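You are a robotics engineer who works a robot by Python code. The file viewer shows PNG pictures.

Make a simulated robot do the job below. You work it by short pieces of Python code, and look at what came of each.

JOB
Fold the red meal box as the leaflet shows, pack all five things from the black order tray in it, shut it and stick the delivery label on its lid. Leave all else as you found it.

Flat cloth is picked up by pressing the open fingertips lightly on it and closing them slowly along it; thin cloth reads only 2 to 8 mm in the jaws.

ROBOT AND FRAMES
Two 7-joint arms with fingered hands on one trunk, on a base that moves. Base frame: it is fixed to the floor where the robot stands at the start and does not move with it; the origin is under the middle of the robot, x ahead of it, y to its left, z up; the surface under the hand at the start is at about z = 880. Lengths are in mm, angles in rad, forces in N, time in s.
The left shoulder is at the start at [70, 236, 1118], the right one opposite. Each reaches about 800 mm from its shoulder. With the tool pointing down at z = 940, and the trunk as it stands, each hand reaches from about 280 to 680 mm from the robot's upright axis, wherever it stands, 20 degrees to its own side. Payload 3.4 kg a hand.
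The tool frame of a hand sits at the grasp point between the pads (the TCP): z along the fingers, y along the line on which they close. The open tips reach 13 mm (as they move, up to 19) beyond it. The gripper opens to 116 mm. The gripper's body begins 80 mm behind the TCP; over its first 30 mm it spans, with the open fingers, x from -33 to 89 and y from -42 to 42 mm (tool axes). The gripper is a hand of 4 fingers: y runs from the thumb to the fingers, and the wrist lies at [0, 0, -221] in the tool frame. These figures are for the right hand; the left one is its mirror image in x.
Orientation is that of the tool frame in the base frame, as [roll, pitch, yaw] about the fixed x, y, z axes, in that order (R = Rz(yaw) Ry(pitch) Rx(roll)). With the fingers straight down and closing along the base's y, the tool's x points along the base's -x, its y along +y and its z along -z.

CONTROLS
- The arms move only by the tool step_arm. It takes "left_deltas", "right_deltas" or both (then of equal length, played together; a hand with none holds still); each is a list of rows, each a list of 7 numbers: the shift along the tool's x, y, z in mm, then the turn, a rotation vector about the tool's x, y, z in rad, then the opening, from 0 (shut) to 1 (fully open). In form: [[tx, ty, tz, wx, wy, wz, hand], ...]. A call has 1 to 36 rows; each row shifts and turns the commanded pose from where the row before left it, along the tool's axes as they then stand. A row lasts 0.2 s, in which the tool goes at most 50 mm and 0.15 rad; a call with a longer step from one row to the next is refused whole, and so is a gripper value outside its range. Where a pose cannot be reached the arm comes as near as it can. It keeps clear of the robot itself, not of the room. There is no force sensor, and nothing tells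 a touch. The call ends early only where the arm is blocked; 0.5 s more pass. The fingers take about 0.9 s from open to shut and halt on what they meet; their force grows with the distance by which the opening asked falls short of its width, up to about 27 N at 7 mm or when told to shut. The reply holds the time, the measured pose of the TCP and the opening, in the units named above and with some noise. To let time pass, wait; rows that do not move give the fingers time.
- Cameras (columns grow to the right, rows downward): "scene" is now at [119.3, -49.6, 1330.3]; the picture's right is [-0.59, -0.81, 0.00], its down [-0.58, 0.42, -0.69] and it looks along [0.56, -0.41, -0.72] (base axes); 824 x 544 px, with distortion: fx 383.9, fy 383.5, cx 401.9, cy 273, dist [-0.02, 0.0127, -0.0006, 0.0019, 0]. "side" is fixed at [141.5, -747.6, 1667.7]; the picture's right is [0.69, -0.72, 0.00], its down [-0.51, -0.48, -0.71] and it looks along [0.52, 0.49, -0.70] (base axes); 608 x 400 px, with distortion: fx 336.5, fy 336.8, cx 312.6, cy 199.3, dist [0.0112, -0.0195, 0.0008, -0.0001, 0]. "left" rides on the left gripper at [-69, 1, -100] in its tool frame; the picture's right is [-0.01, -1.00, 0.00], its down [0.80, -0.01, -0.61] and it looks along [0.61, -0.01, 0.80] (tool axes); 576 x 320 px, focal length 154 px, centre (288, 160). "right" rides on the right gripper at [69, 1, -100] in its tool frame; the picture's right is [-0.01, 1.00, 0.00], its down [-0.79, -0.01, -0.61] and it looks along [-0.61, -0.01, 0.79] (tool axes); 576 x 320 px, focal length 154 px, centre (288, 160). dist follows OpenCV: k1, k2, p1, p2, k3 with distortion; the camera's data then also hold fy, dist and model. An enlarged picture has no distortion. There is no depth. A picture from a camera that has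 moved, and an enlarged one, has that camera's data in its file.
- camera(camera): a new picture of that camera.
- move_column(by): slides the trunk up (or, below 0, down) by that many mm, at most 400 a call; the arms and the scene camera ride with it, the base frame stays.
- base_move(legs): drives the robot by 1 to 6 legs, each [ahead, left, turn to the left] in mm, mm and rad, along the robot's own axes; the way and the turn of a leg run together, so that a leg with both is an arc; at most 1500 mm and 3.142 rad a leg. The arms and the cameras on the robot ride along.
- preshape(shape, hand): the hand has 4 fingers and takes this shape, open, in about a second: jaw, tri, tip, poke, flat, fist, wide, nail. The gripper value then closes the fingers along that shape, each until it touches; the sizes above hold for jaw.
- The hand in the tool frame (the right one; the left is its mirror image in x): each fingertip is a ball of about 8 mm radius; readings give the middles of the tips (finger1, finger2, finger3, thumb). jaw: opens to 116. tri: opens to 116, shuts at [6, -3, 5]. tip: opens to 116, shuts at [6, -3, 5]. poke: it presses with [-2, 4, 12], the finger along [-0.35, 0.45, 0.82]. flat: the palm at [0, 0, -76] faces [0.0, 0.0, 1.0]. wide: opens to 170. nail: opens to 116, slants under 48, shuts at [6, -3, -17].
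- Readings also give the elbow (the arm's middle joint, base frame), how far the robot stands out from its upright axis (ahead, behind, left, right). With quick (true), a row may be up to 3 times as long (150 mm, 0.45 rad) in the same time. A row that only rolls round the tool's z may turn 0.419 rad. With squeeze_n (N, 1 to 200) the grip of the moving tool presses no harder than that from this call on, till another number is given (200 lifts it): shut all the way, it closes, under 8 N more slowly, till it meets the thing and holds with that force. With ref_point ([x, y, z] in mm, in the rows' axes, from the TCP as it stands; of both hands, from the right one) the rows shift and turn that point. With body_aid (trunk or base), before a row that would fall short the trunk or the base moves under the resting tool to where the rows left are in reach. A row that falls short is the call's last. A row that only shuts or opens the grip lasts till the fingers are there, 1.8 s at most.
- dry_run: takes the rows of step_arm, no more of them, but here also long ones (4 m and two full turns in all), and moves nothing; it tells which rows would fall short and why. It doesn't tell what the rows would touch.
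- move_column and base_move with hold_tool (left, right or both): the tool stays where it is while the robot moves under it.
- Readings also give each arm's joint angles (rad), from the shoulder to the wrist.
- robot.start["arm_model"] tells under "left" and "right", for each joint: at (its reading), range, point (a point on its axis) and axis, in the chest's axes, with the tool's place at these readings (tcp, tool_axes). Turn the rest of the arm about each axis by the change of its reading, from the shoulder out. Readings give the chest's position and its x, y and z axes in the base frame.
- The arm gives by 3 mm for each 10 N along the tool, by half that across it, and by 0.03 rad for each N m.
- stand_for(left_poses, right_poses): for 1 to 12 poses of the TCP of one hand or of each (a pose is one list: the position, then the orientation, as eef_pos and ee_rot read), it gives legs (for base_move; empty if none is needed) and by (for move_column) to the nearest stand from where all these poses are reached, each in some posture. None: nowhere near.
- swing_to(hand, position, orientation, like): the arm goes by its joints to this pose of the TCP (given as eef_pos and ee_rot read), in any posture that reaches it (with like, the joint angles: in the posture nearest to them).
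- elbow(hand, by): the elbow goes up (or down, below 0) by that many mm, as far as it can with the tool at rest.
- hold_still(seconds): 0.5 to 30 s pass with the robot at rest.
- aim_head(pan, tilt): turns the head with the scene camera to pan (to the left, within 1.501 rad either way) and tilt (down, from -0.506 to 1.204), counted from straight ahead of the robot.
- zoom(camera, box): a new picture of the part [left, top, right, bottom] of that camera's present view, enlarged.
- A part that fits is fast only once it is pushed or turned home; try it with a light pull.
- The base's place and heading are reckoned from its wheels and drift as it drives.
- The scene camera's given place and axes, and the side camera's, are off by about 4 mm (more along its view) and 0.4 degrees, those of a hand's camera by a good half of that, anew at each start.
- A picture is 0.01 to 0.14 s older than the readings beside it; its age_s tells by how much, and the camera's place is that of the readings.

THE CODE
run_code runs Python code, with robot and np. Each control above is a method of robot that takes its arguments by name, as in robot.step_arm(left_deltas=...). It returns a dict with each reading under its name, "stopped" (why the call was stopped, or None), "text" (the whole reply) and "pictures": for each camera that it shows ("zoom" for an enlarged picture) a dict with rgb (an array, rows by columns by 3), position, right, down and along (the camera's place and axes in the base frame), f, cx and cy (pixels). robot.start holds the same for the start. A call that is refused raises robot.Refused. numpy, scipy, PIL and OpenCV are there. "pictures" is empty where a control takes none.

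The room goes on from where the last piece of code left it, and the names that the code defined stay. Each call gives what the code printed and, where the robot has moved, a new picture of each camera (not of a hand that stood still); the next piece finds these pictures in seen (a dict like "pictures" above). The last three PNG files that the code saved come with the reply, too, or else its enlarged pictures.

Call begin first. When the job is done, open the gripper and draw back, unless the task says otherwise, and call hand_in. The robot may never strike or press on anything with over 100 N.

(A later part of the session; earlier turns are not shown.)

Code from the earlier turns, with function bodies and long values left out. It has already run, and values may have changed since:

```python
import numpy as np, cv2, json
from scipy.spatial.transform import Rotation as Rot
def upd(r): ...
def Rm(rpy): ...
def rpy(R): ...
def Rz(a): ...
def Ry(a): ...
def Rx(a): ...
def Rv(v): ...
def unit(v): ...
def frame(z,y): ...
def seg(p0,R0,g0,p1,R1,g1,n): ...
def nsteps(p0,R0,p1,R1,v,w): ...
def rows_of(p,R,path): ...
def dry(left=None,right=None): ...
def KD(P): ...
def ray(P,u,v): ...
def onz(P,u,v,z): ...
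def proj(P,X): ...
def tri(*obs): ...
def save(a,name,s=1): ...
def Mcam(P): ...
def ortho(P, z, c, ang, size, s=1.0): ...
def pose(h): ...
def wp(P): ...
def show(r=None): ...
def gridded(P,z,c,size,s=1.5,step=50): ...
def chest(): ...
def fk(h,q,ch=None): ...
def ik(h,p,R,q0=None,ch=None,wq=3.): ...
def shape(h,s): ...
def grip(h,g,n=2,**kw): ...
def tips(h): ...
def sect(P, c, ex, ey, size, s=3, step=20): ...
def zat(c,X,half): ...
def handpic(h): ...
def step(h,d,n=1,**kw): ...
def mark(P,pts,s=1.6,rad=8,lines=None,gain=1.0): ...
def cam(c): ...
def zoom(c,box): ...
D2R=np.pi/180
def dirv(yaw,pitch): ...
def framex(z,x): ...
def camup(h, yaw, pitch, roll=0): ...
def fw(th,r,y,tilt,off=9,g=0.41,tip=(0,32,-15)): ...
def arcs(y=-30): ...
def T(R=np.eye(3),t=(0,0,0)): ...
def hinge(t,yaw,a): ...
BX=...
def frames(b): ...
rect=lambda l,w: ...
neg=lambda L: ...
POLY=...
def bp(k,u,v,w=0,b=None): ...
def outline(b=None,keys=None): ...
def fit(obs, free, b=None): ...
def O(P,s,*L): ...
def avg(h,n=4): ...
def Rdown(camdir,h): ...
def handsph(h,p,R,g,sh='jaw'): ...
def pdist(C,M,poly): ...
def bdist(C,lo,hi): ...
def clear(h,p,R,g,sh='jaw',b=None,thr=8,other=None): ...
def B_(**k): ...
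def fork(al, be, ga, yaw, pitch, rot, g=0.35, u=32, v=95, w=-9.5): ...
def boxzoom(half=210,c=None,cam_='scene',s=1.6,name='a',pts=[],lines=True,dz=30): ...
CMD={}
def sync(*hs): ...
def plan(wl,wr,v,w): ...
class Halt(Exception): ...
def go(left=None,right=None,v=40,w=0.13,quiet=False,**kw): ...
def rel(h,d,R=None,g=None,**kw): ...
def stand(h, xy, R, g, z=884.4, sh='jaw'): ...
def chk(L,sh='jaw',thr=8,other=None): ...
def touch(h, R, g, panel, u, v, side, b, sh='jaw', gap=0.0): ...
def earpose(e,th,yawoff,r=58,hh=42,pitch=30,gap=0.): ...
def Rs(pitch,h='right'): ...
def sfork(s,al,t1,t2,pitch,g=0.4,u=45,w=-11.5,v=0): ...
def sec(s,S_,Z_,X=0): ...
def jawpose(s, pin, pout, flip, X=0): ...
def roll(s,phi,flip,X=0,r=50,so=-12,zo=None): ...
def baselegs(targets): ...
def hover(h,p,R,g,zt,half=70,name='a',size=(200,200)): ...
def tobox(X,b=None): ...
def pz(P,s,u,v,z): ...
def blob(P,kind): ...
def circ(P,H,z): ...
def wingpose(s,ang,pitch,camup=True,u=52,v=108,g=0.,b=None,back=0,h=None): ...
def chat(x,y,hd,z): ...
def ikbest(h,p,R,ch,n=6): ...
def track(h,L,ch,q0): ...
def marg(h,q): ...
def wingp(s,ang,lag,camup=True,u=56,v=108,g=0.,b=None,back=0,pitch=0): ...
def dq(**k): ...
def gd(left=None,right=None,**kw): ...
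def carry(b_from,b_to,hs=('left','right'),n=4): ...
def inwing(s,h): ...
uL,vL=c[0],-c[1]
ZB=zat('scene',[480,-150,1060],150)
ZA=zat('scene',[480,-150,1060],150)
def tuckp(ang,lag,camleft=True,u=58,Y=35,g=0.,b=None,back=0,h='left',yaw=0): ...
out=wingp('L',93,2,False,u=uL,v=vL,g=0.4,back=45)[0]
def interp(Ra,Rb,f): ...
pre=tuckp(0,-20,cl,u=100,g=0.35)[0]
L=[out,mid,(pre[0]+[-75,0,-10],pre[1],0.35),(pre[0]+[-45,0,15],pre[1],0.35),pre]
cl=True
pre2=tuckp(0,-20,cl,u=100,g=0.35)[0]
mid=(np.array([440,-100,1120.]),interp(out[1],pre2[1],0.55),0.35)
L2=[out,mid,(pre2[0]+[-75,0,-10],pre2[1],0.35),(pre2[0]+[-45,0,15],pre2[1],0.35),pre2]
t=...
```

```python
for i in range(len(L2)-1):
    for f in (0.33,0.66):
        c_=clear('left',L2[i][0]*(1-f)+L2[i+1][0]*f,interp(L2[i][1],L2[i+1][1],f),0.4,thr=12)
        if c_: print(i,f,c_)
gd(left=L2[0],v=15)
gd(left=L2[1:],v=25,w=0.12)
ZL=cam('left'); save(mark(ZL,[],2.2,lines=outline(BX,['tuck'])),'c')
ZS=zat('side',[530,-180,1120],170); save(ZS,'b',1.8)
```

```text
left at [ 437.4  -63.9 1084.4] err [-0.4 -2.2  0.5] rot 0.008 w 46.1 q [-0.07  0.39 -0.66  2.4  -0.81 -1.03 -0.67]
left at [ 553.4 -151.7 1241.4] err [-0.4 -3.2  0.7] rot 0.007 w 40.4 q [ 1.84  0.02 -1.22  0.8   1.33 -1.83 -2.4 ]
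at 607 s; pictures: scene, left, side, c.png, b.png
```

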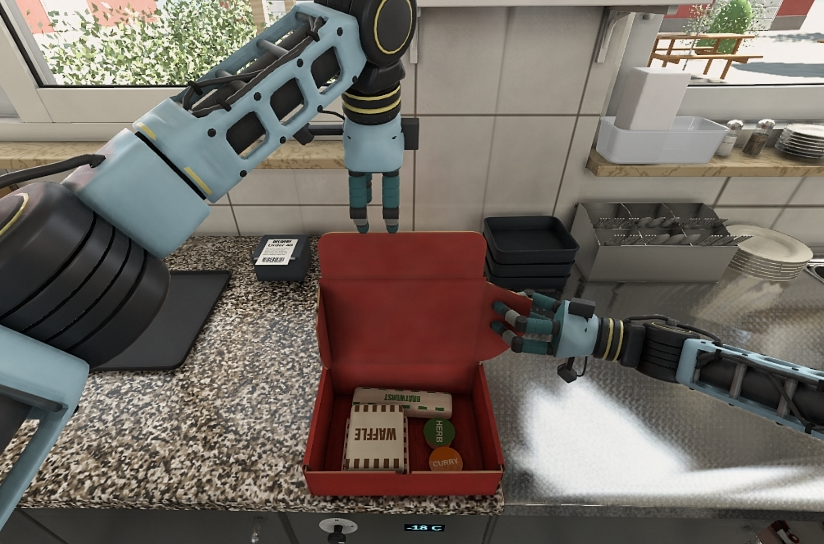

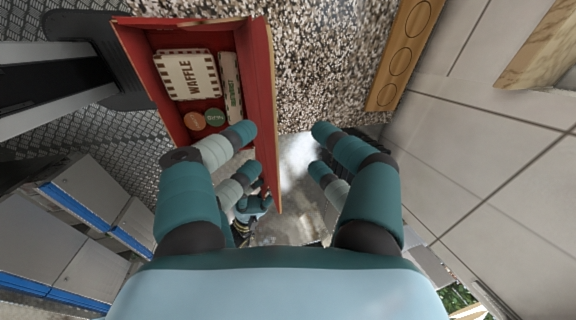

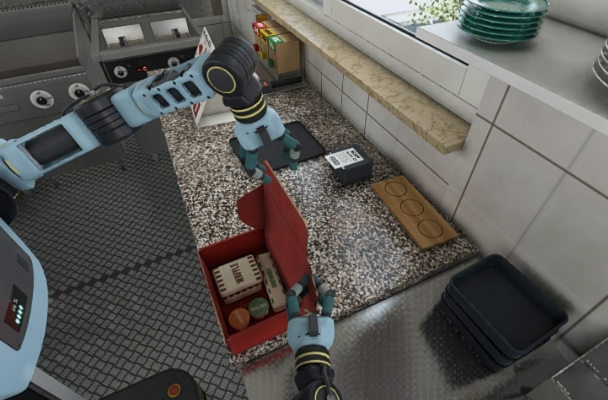

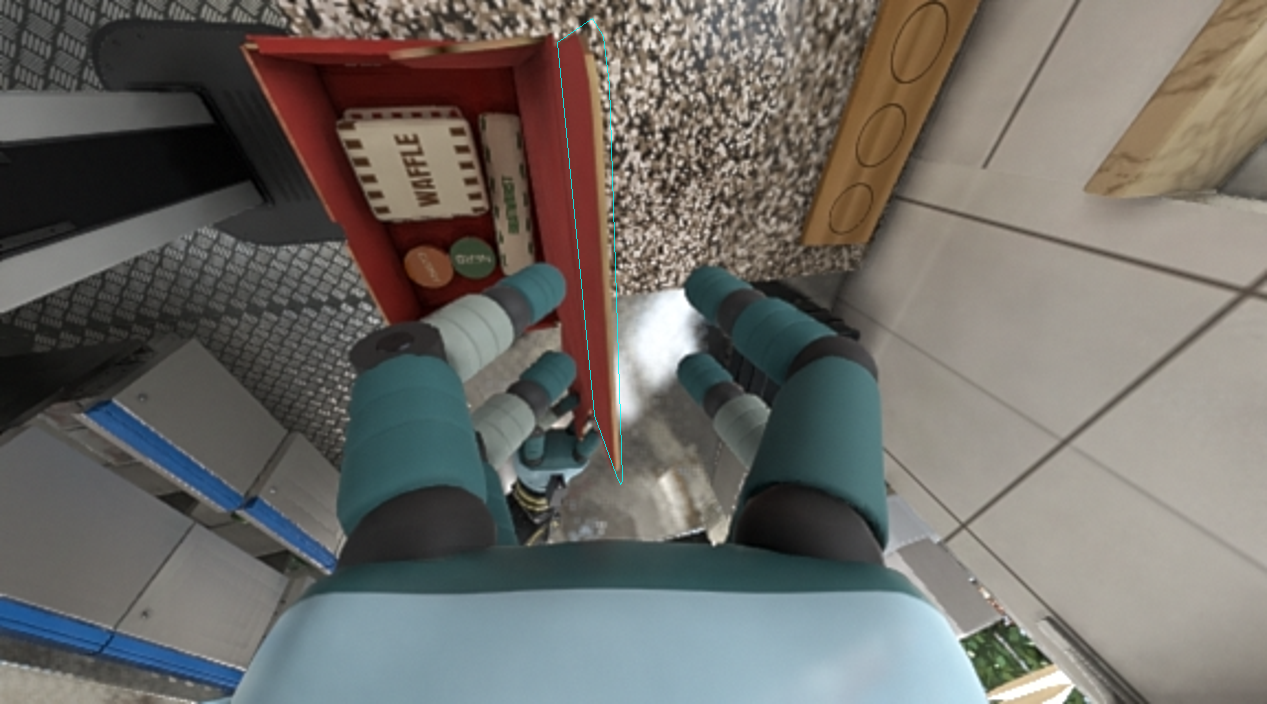

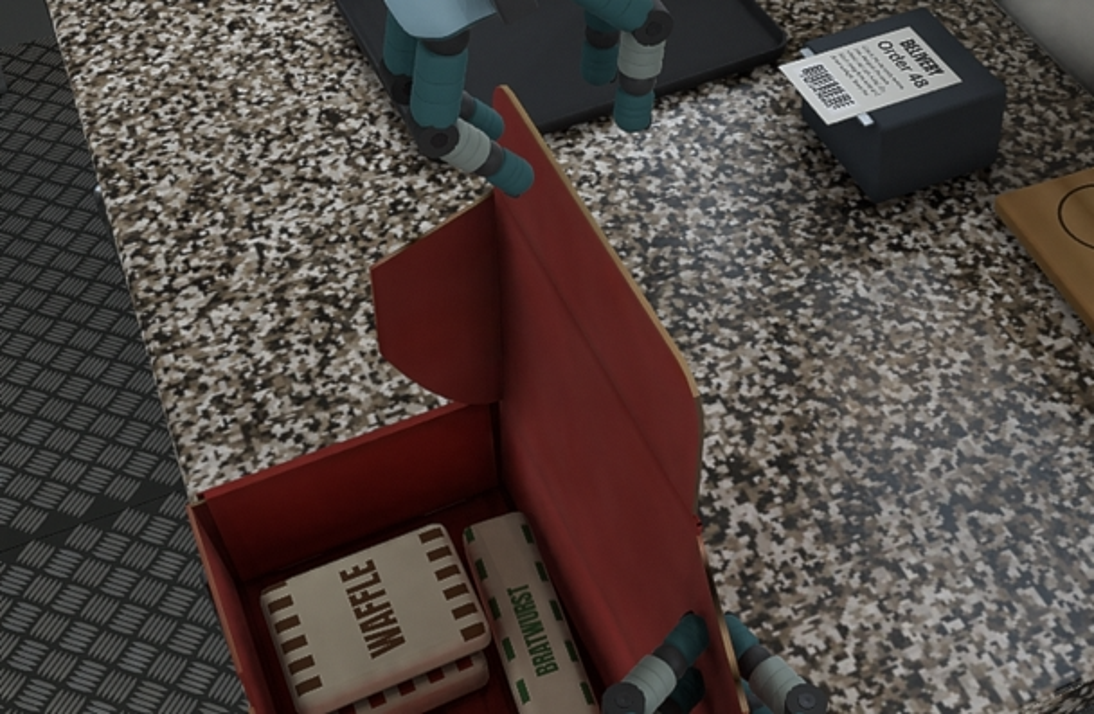

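```python
BX['lid']=-3.3
gd(left=tuckp(0,-20,True,u=53,g=0.35)[0],v=12)
r=grip('left',0.0,2,squeeze_n=20); print(r['left_width']); print(tips('left').round(1))
grip('right',0.35,2)
gd(right=wingp('R',0,-18,False,u=56,g=0.35,v=106)[0],v=12)
ZR=cam('right'); save(mark(ZR,[],2.2,lines=outline(BX,['wR'])),'c')
r=grip('right',0.0,2,squeeze_n=12); print(r['right_width']); print(inwing('R','right'))
ZA=zat('scene',[460,-200,1030],220); save(mark(ZA,[],1.7,lines=outline(BX,['lid','wL','wR','F','base','B','tuck'])),'a')
```

```text
left at [ 544.2 -152.9 1194.1] err [-2.5 -4.5 -0. ] rot 0.009 w 40.4 q [ 1.72  0.13 -1.23  1.06  1.3  -1.79 -2.27]
9.0
[[ 540.5 -133.9 1188.7]
 [ 541.2 -172.2 1190.7]
 [ 558.7 -172.7 1193. ]
 [ 559.4 -133.5 1194.3]]
right at [ 531.2 -365.9 1069.6] err [-2.1  1.5 -0.2] rot 0.011 w 40.8 q [ 1.36  0.99 -1.79  1.29  0.24  0.99 -0.41]
8.9
(array([ 57.9, 106.7,   1.7]), np.float64(-20.2))
at 615 s; pictures: scene, right, left, side, c.png, a.png
```

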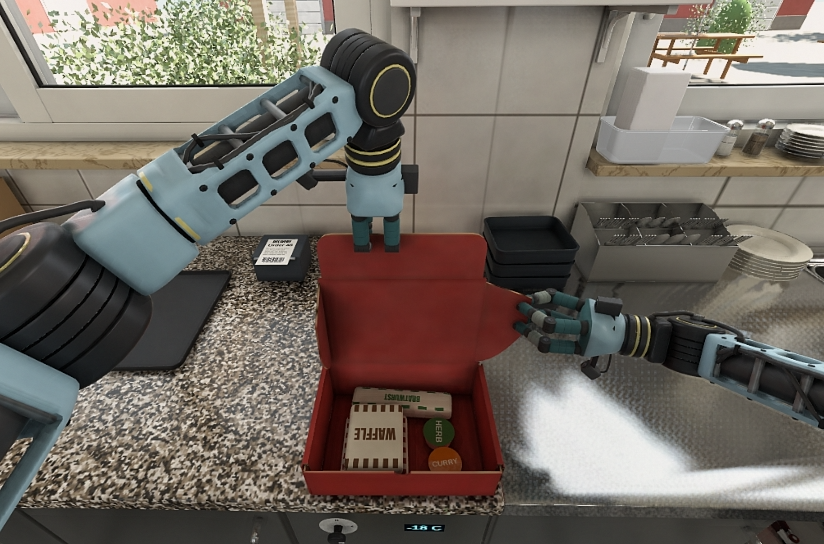

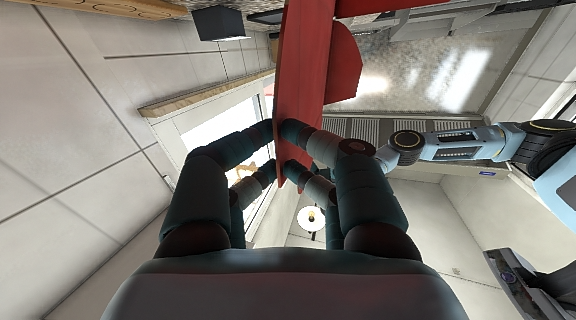

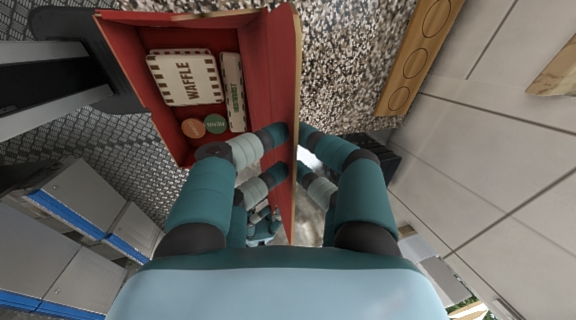

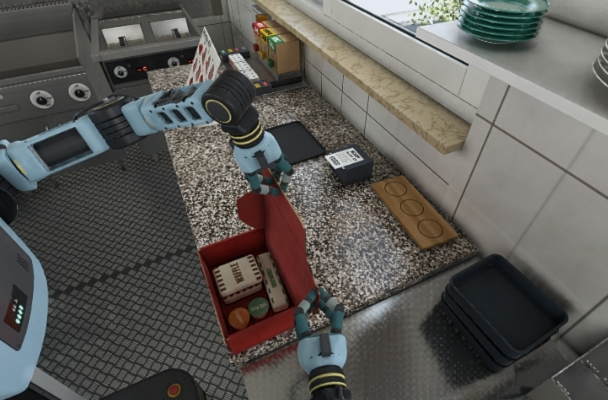

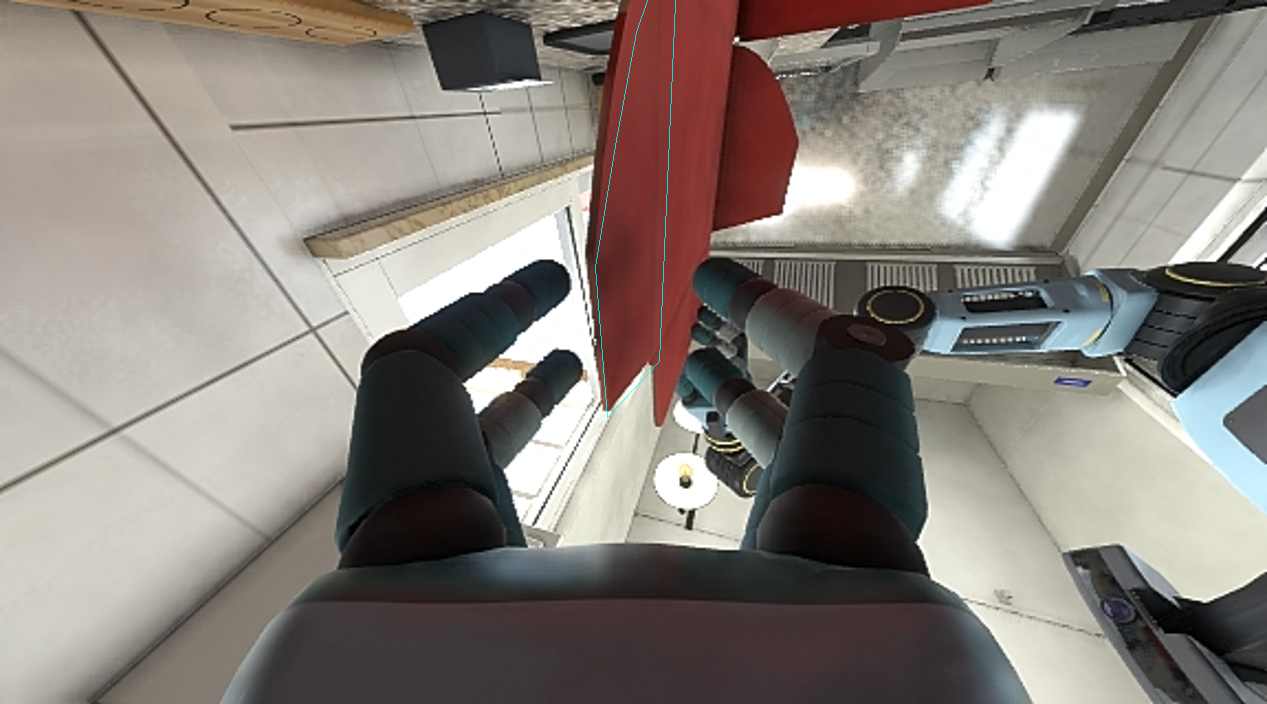

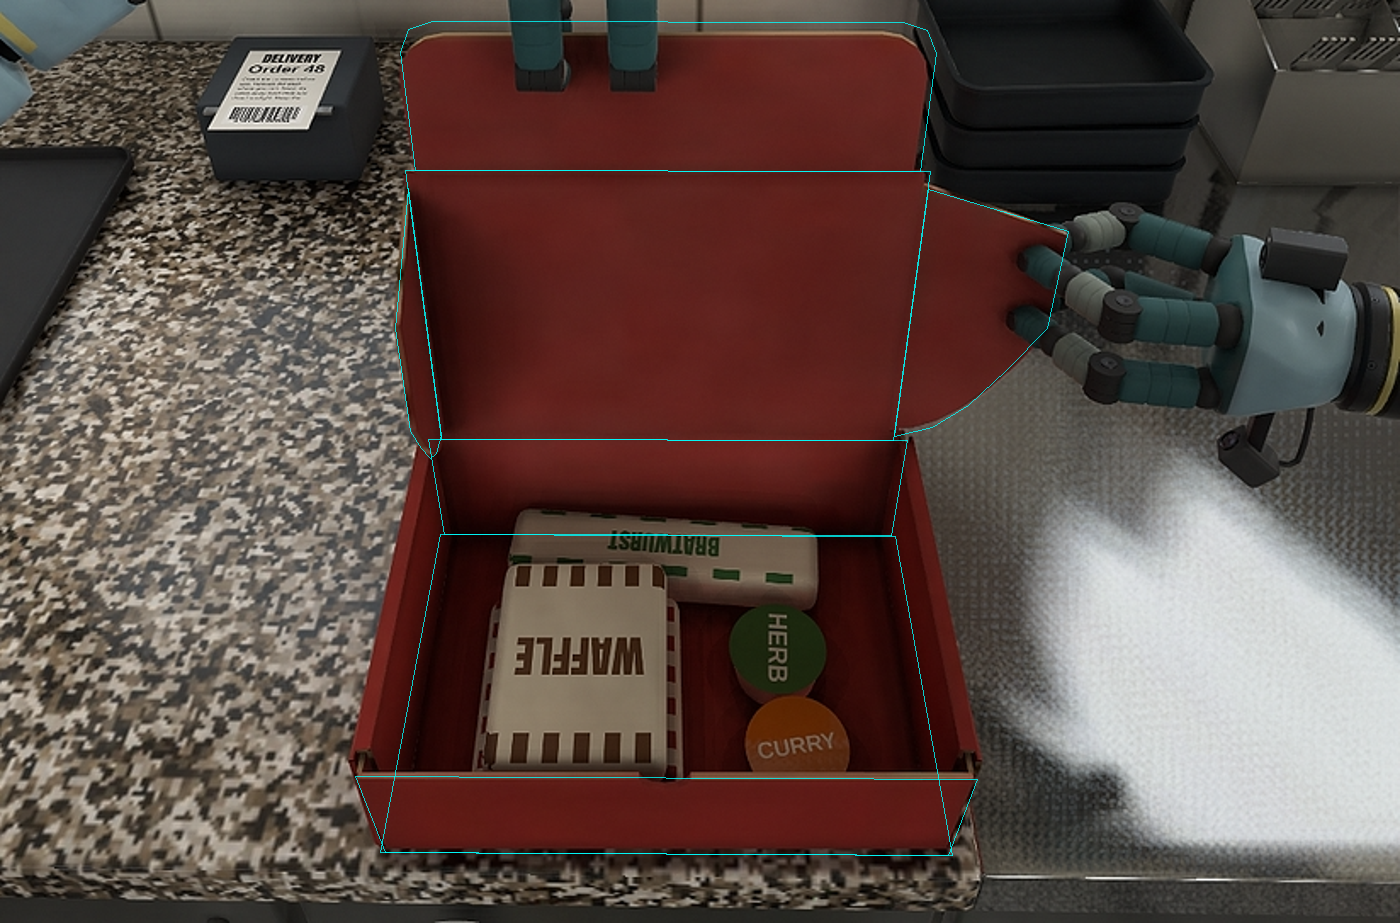

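```python
uR,vR=57.,106.5
BX['y']=-181.0
gd(right=[wingp('R',a,l,False,u=uR,v=vR)[0] for a,l in ((12,-18),(25,-16),(40,-13),(55,-9))],v=7,w=0.07)
BX['wR']=55
ZA=zat('scene',[460,-200,1030],220); save(mark(ZA,[],1.7,lines=outline(BX,['lid','wL','wR','F','base','B','tuck'])),'a')
```

```text
right at [ 481.2 -339.1 1074.1] err [-3.1  1.1 -0.1] rot 0.012 w 9.0 q [-0.13  0.56 -0.18  2.24  0.46 -0.44 -1.44]
at 619 s; pictures: scene, right, side, a.png
```

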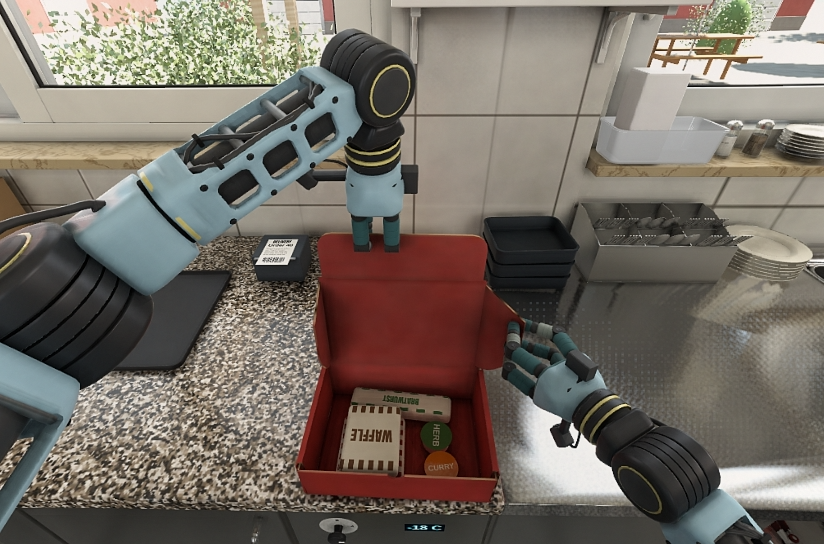

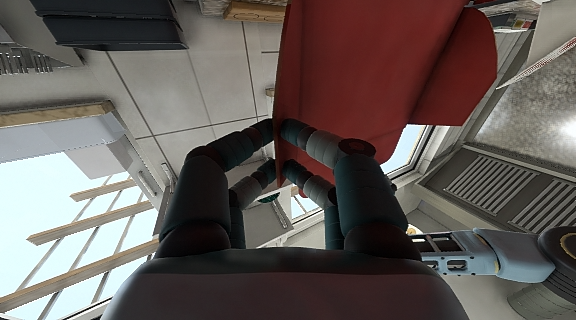

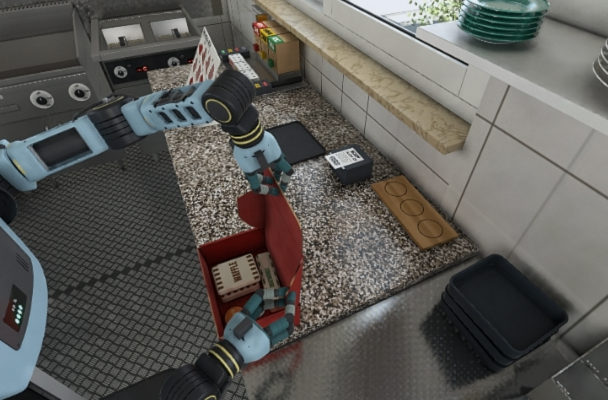

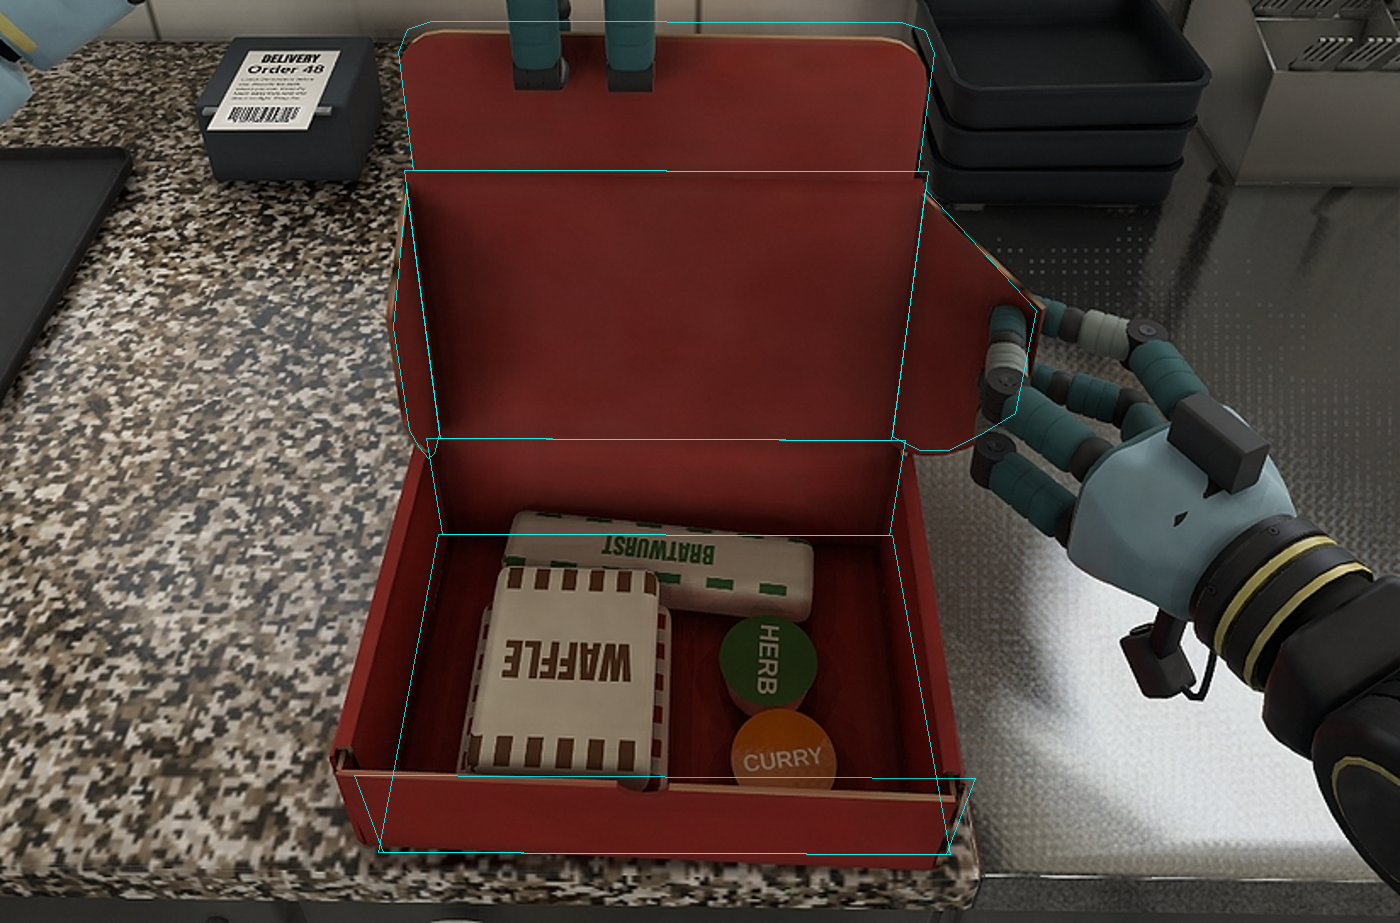

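```python
gd(right=[wingp('R',a,l,False,u=uR,v=vR)[0] for a,l in ((68,-5),(82,-1),(95,3))],v=7,w=0.07)
BX['wR']=95
ZA=zat('scene',[460,-200,1030],220); save(mark(ZA,[],1.7,lines=outline(BX,['lid','wL','wR','F','base','B','tuck'])),'a')
```

```text
right at [ 473.3 -296.7 1075.4] err [-1.1  3.3  0.4] rot 0.004 w 9.4 q [-0.22 -0.08 -0.44  2.23 -0.8  -0.67 -1.04]
at 622 s; pictures: scene, right, side, a.png
```

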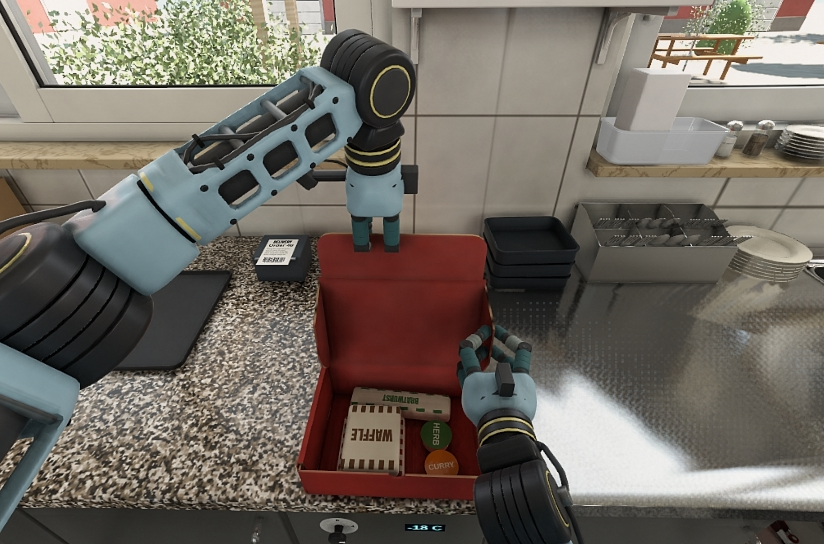

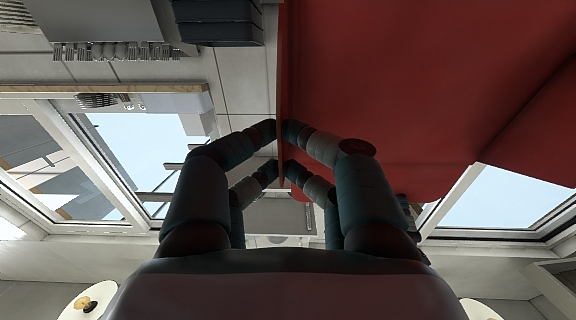

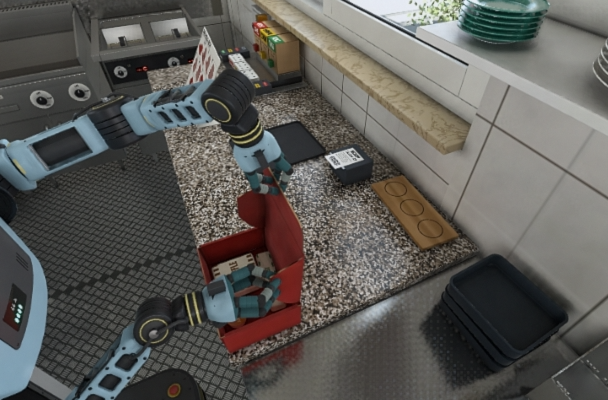

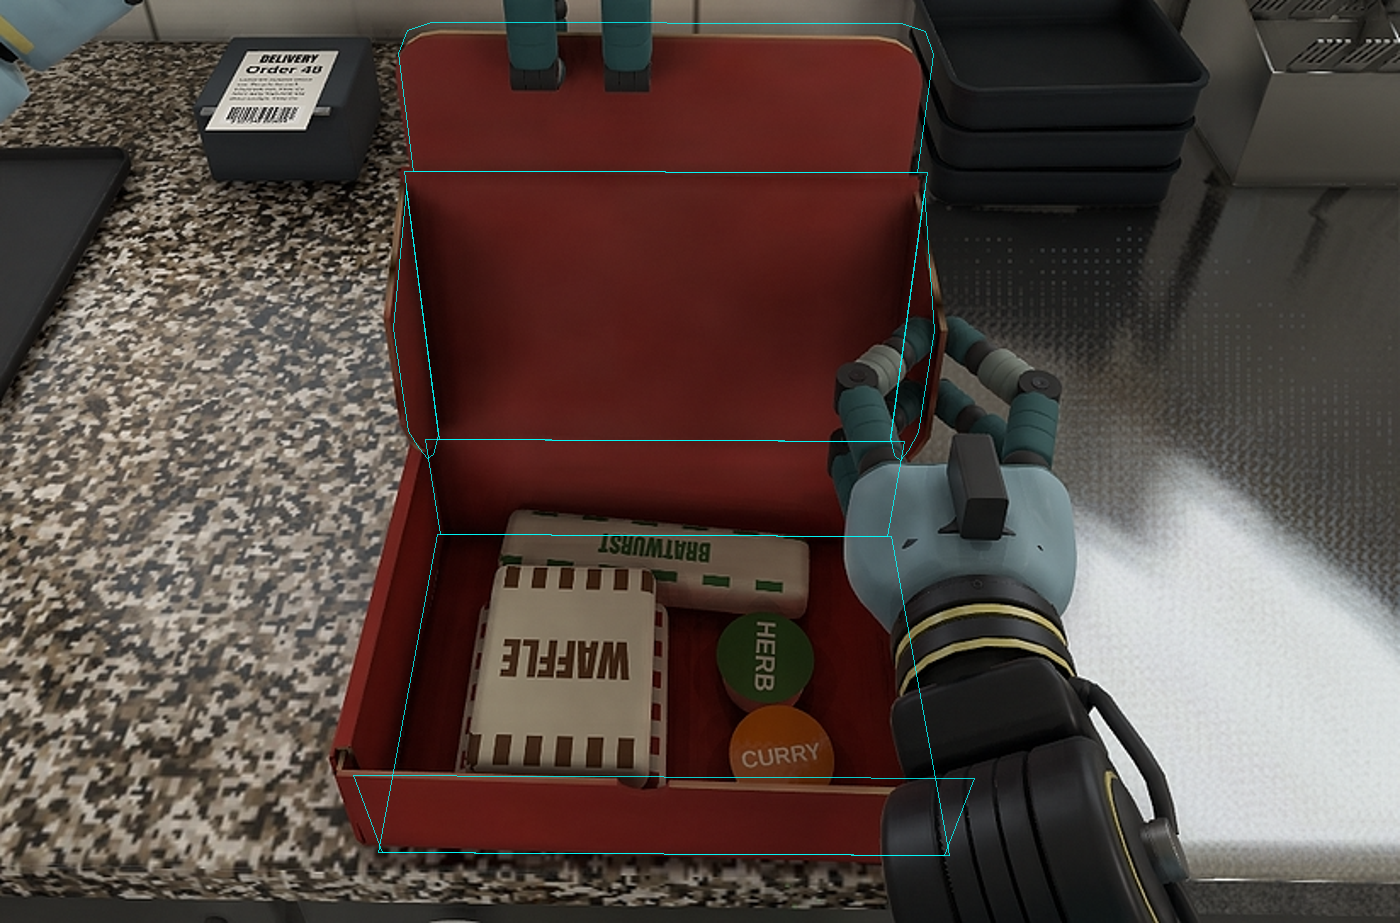

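```python
fit(O(ZA,1.7,(337,770,'F',81,-131),(357,843,'F',0,-131),(637,782,'F',81,0),(404,171,'lid',172,123.5),(922,177,'lid',172,-123.5),(388,320,'wL',72,-137),(944,329,'wR',72,137),(412,445,'sL',82,-88,-2)),['x','y','yaw','lid','wL','wR'])
print(inwing('R','right'))
c,lg=inwing('R','right'); uR,vR=c[0],c[1]
L=[wingp('R',a,l,False,u=uR,v=vR)[0] for a,l in ((102,6),(114,11),(126,16),(136,20))]
print([t[0].round(1) for t in L],CMD['right'][0].round(1))
print(clear('right',*L[-1],b=B_(wR=136),other=(*CMD['left'],0)))
gd(right=L,v=7,w=0.07)
ZB=zat('scene',[480,-220,1060],150); save(mark(ZB,[],1.5,lines=outline(B_(wR=136),['lid','wL','wR'])),'b')
gd(right=[wingp('R',a,l,False,u=uR,v=vR)[0] for a,l in ((120,13),(105,7),(91,2))],v=8,w=0.08)
grip('right',0.4,2)
ZA=zat('scene',[480,-200,1060],150); save(mark(ZA,[],1.7,lines=outline(B_(wR=92),['lid','wL','wR'])),'a')
```

```text
{'x': 437.4, 'y': -174.5, 'yaw': -3.0, 'lid': -4.7, 'wL': 95.8, 'wR': 87.8} res mm [-2.6  0.3  3.1  2.6  1.5  0.4 -1.7 -2.4 -0.2  0.6 -0.  -1.2 -0.   1.9
 -0.3 -4.5]
(array([ 56.2, 106.3,   0.6]), np.float64(-2.2))
[array([ 472.6, -287.8, 1075.9]), array([ 476.9, -276.2, 1075.5]), array([ 483.5, -265.8, 1074.9]), array([ 490.5, -258.3, 1074.2])] [ 474.4 -300.  1075. ]
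wR:tip++ -2
right at [ 489.1 -255.9 1075.1] err [-1.4  2.4  0.9] rot 0.006 w 8.0 q [ 0.26 -0.11 -0.83  1.77 -1.27 -1.44 -0.52]
right at [ 470.  -297.3 1076.9] err [-0.8  1.7  0.9] rot 0.008 w 8.2 q [ 0.05  0.36 -0.67  2.27 -0.75 -1.03 -0.64]
at 628 s; pictures: scene, right, side, b.png, a.png
```

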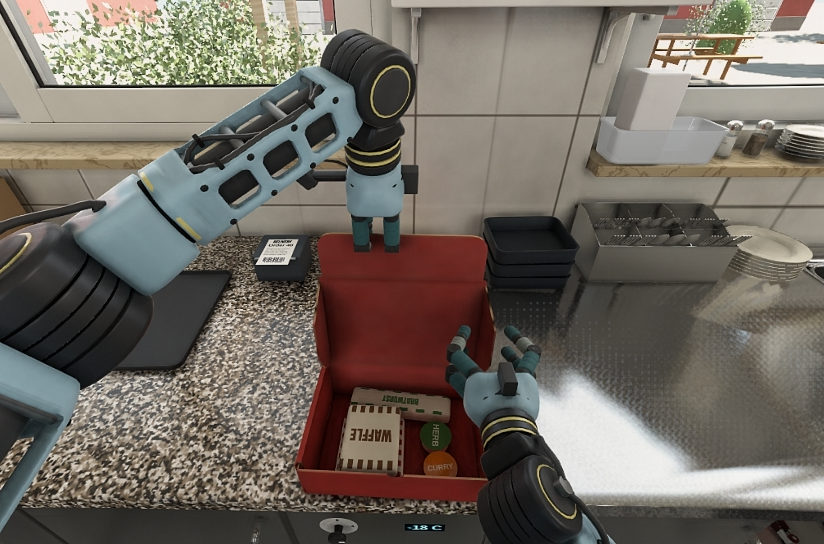

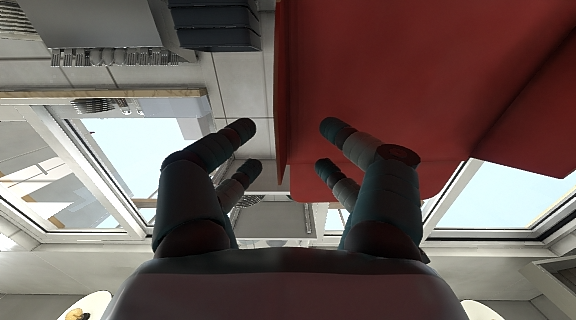

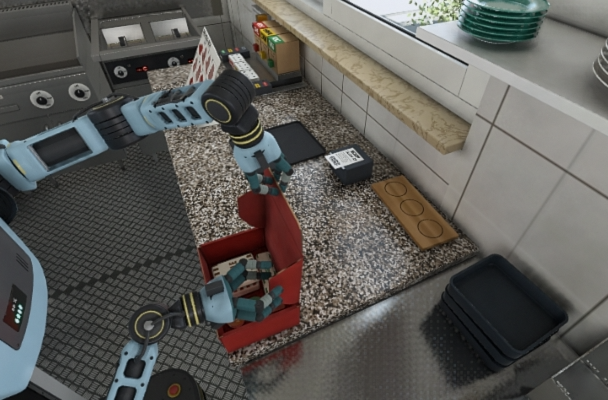

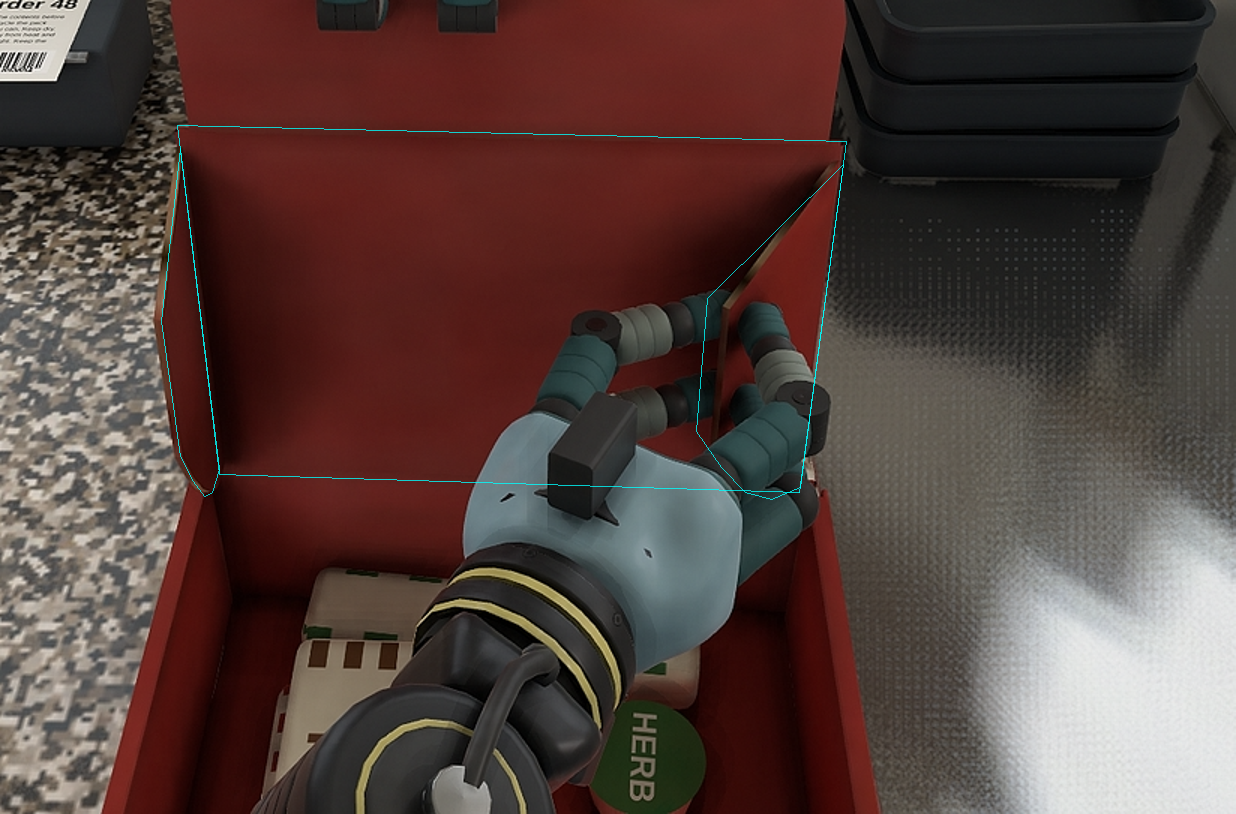

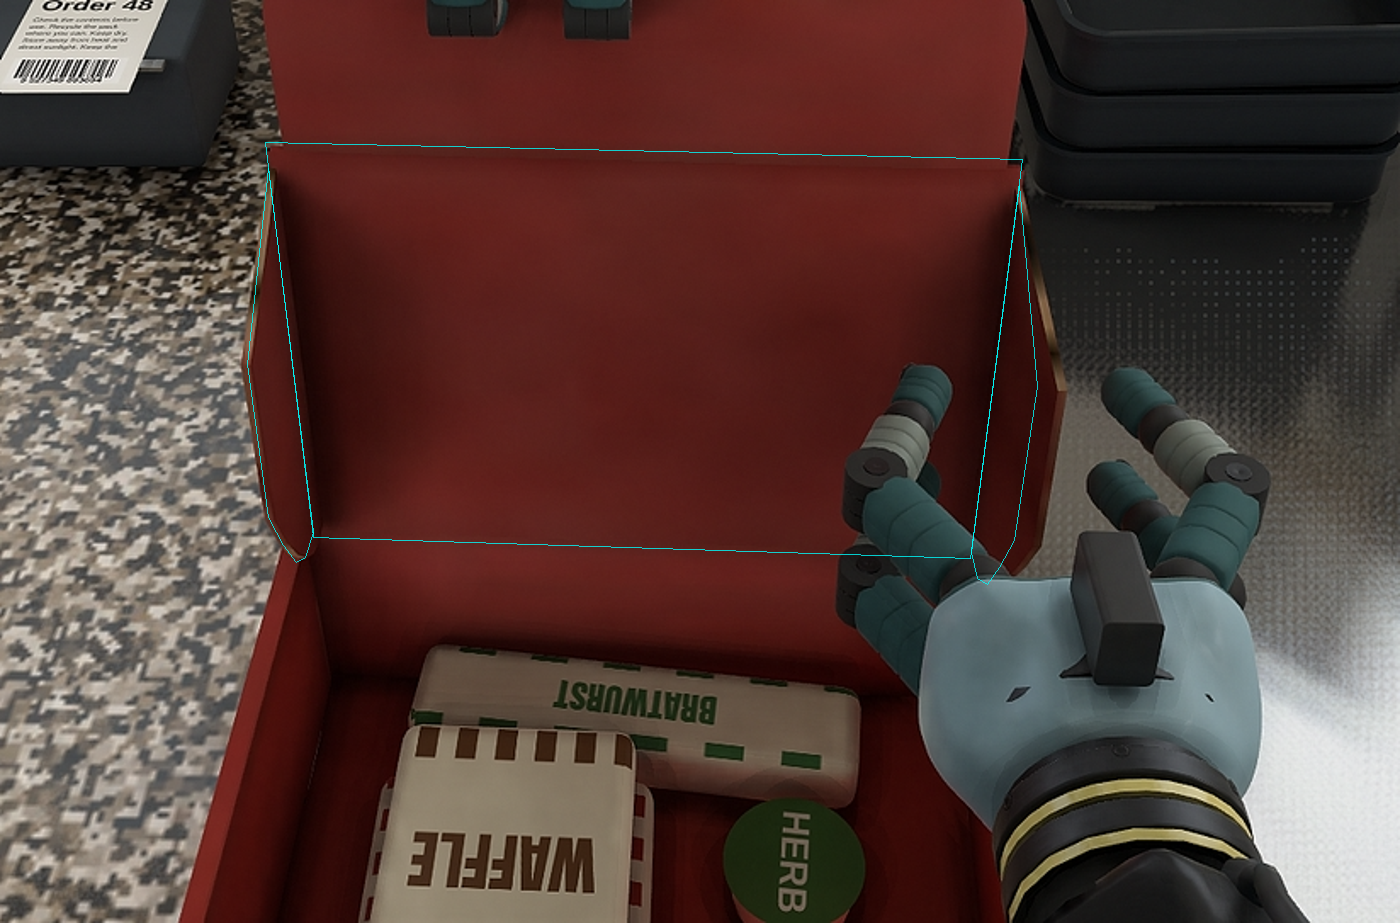

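```python
gd(right=wingp('R',86,0,False,u=uR,v=vR,g=0.4)[0],v=8)
grip('right',0.0,2,squeeze_n=12)
L=[wingp('R',a,l,False,u=uR,v=vR)[0] for a,l in ((100,5),(114,11),(126,15),(136,18),(143.5,21))]
print(clear('right',*L[-1],b=B_(wR=140),thr=15))
gd(right=L,v=7,w=0.07)
ZB=zat('scene',[480,-220,1060],150); save(mark(ZB,[],1.5,lines=outline(B_(wR=138),['lid','wL','wR'])),'b')
gd(right=[wingp('R',a,l,False,u=uR,v=vR)[0] for a,l in ((125,14),(108,8),(93,2))],v=8,w=0.08)
grip('right',0.4,2)
ZA=zat('scene',[480,-200,1060],150); save(mark(ZA,[],1.7,lines=outline(B_(wR=93),['lid','wL','wR'])),'a')
```

```text
right at [ 468.8 -303.4 1074.6] err [-1.9  0.8 -1.4] rot 0.008 w 46.0 q [ 0.04  0.43 -0.64  2.29 -0.67 -0.98 -0.65]
wR:tip+- -5
right at [ 493.6 -252.3 1073. ] err [-3.   1.  -0.6] rot 0.005 w 3.0 q [ 0.4  -0.13 -0.89  1.61 -1.25 -1.61 -0.44]
right at [ 471.  -294.5 1075.9] err [ 0.   2.4 -0.1] rot 0.007 w 2.8 q [ 0.15  0.42 -0.78  2.24 -0.77 -1.15 -0.55]
at 638 s; pictures: scene, right, side, b.png, a.png
```

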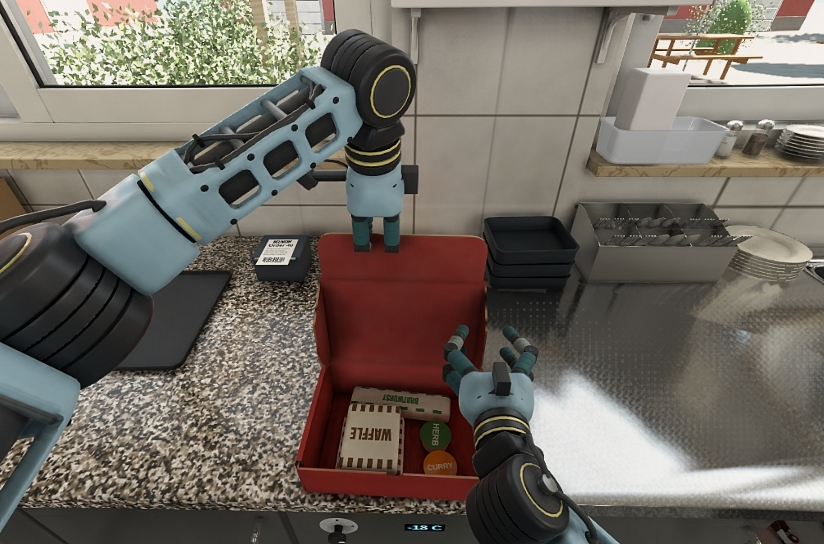

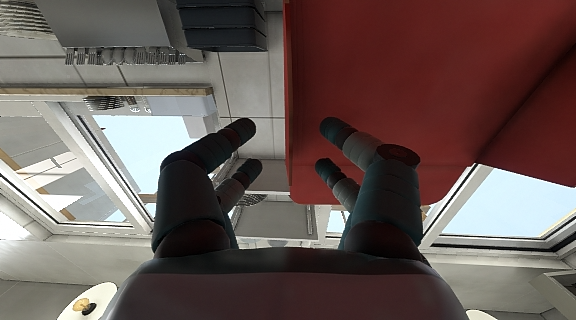

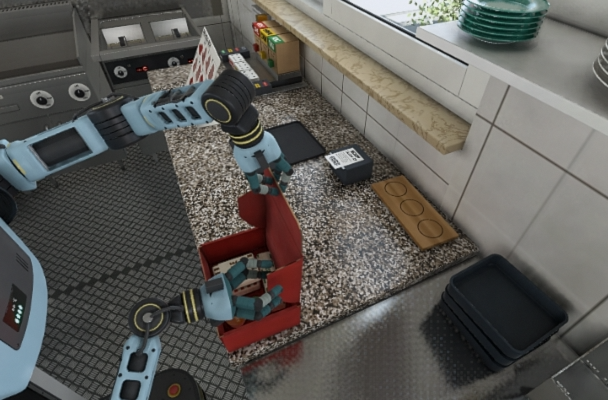

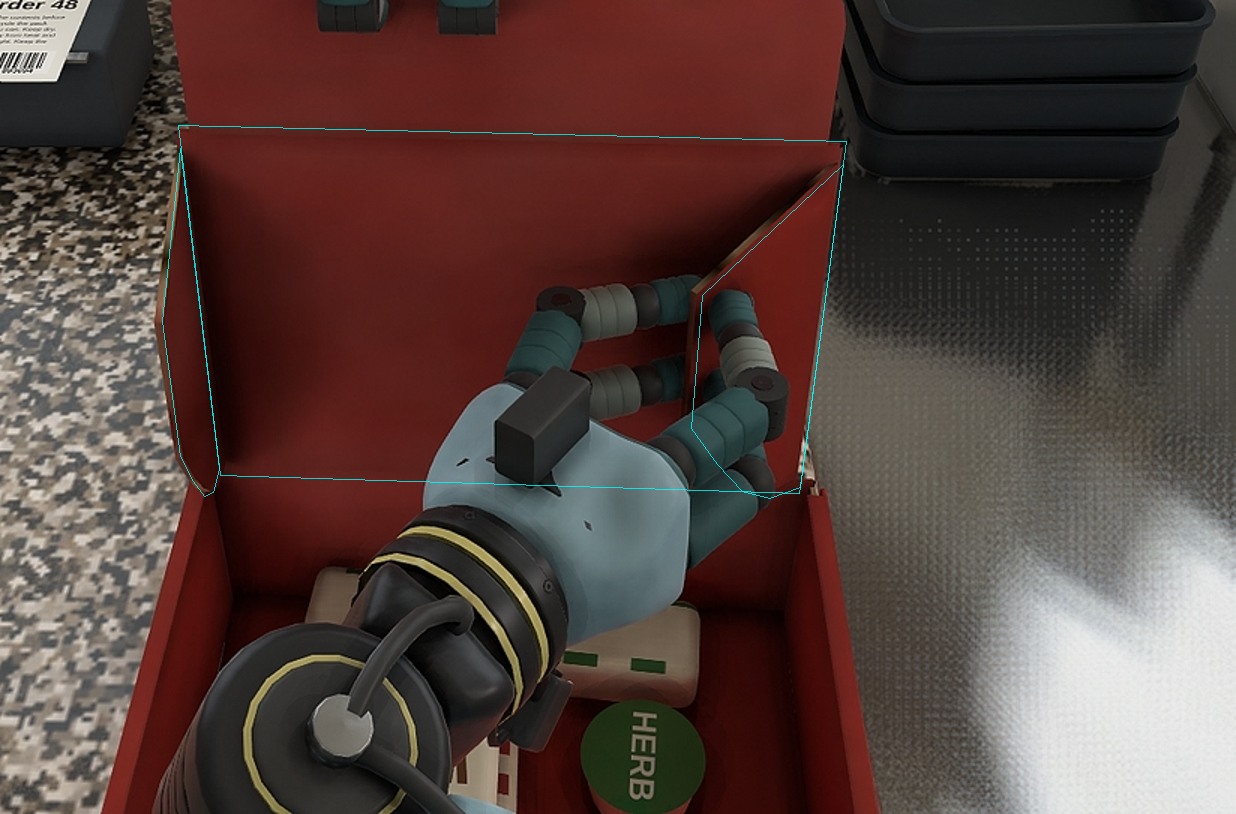

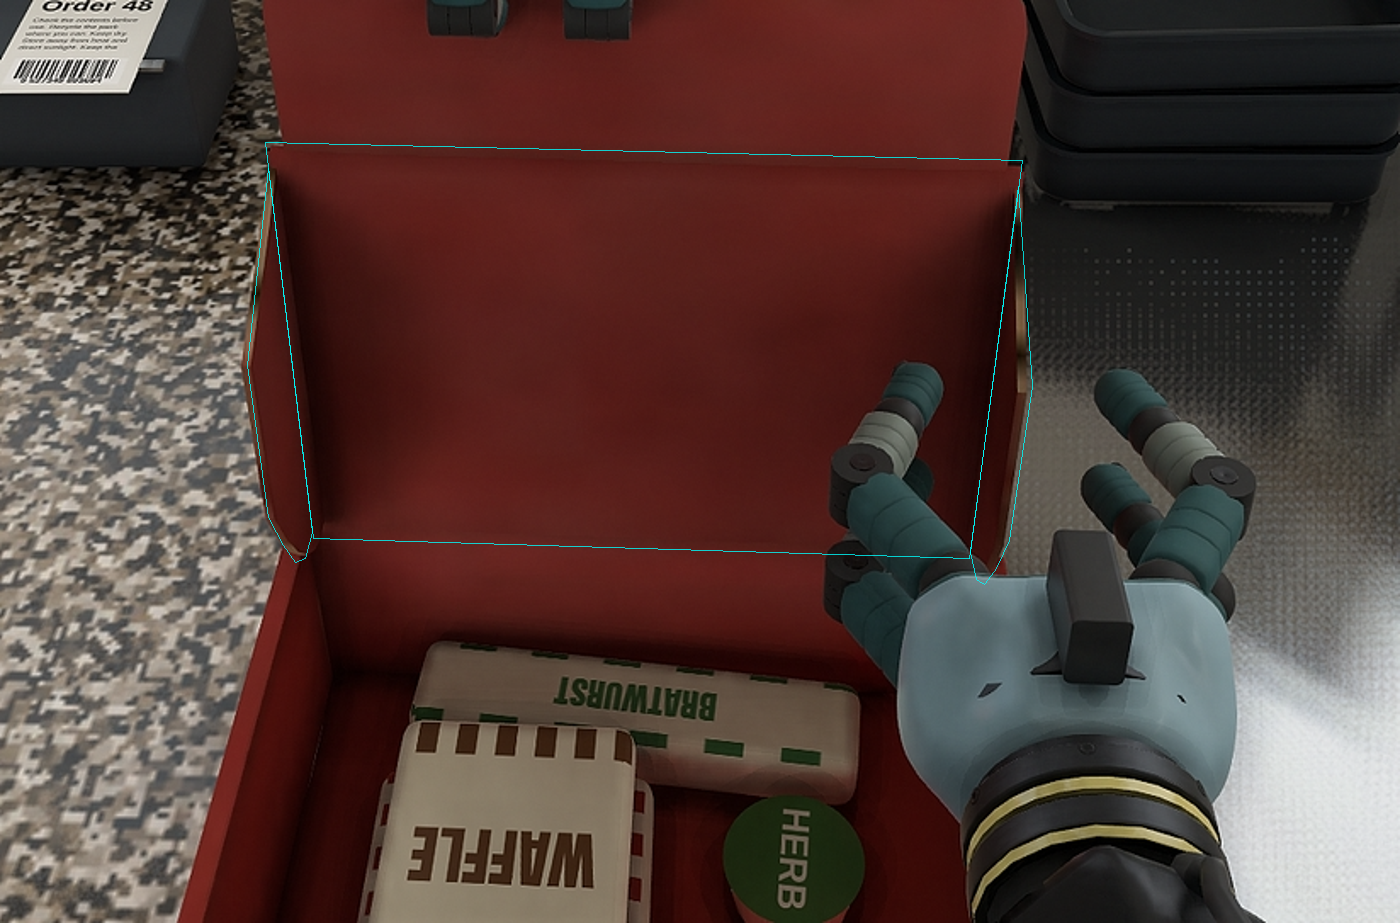

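```python
BX['wR']=94; BX['wL']=95
POLY['tuck']=[(0,-118),(58,-118),(69,-113),(73,-102),(73,102),(69,113),(58,118),(0,118)]
o1=wingp('R',93,2,False,u=uR,v=vR,g=0.4,back=45)[0]
o2=(np.array([430,-440,1090.]),wingp('R',50,0,False)[0][1],0.4)
for f in (0,0.3,0.6,1): print(clear('right',o1[0]*(1-f)+o2[0]*f,interp(o1[1],o2[1],f),0.4,thr=15))
gd(right=[o1,o2],v=20,w=0.1)
def intuck(h='left'):
    p,R=pose(h); M=frames(BX)['tuck']; c=(np.linalg.inv(M)@np.r_[tips(h).mean(0),1])[:3]; z=M[:3,:3].T@R[:,2]
    return c.round(1),np.degrees(np.arctan2(z[2],-z[0])).round(1)
print(intuck())
c,lg=intuck(); uT,YT=c[0],c[1]+4
t,_=tuckp(0,-20,True,u=uT,Y=YT); print(t[0].round(1),CMD['left'][0].round(1))
L=[tuckp(a,l,True,u=uT,Y=YT,b=B_(lid=ld))[0] for ld,a,l in ((-4.5,12,-20),(-3.5,25,-18),(-2,40,-13),(0,60,-5))]
gd(left=L,v=7,w=0.07)
BX.update(lid=0,tuck=60)
ZR=cam('right'); save(mark(ZR,[],2.2,lines=outline(BX,['wR','tuck'])),'c')
ZS=zat('side',[470,-180,1040],190); save(ZS,'b',1.8)
ZA=zat('scene',[460,-200,1030],220); save(mark(ZA,[],1.7,lines=outline(BX,['lid','wL','wR','F','base','B','tuck'])),'a')
```

```text
right at [ 429.3 -438.2 1089. ] err [-0.7  1.8 -1. ] rot 0.005 w 47.0 q [-0.7   1.11  0.4   2.2  -0.57  0.26  0.12]
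(array([55.9, 28.9,  3.2]), np.float64(-21.3))
[ 551.1 -147.5 1196.5] [ 546.7 -148.4 1194.1]
left at [ 476.3 -145.5 1172.1] err [-3.7 -1.7  4. ] rot 0.008 w 9.4 q [ 1.59  0.54 -1.51  2.18  0.5  -1.62 -1.6 ]
at 644 s; pictures: scene, right, left, side, c.png, b.png, a.png
```

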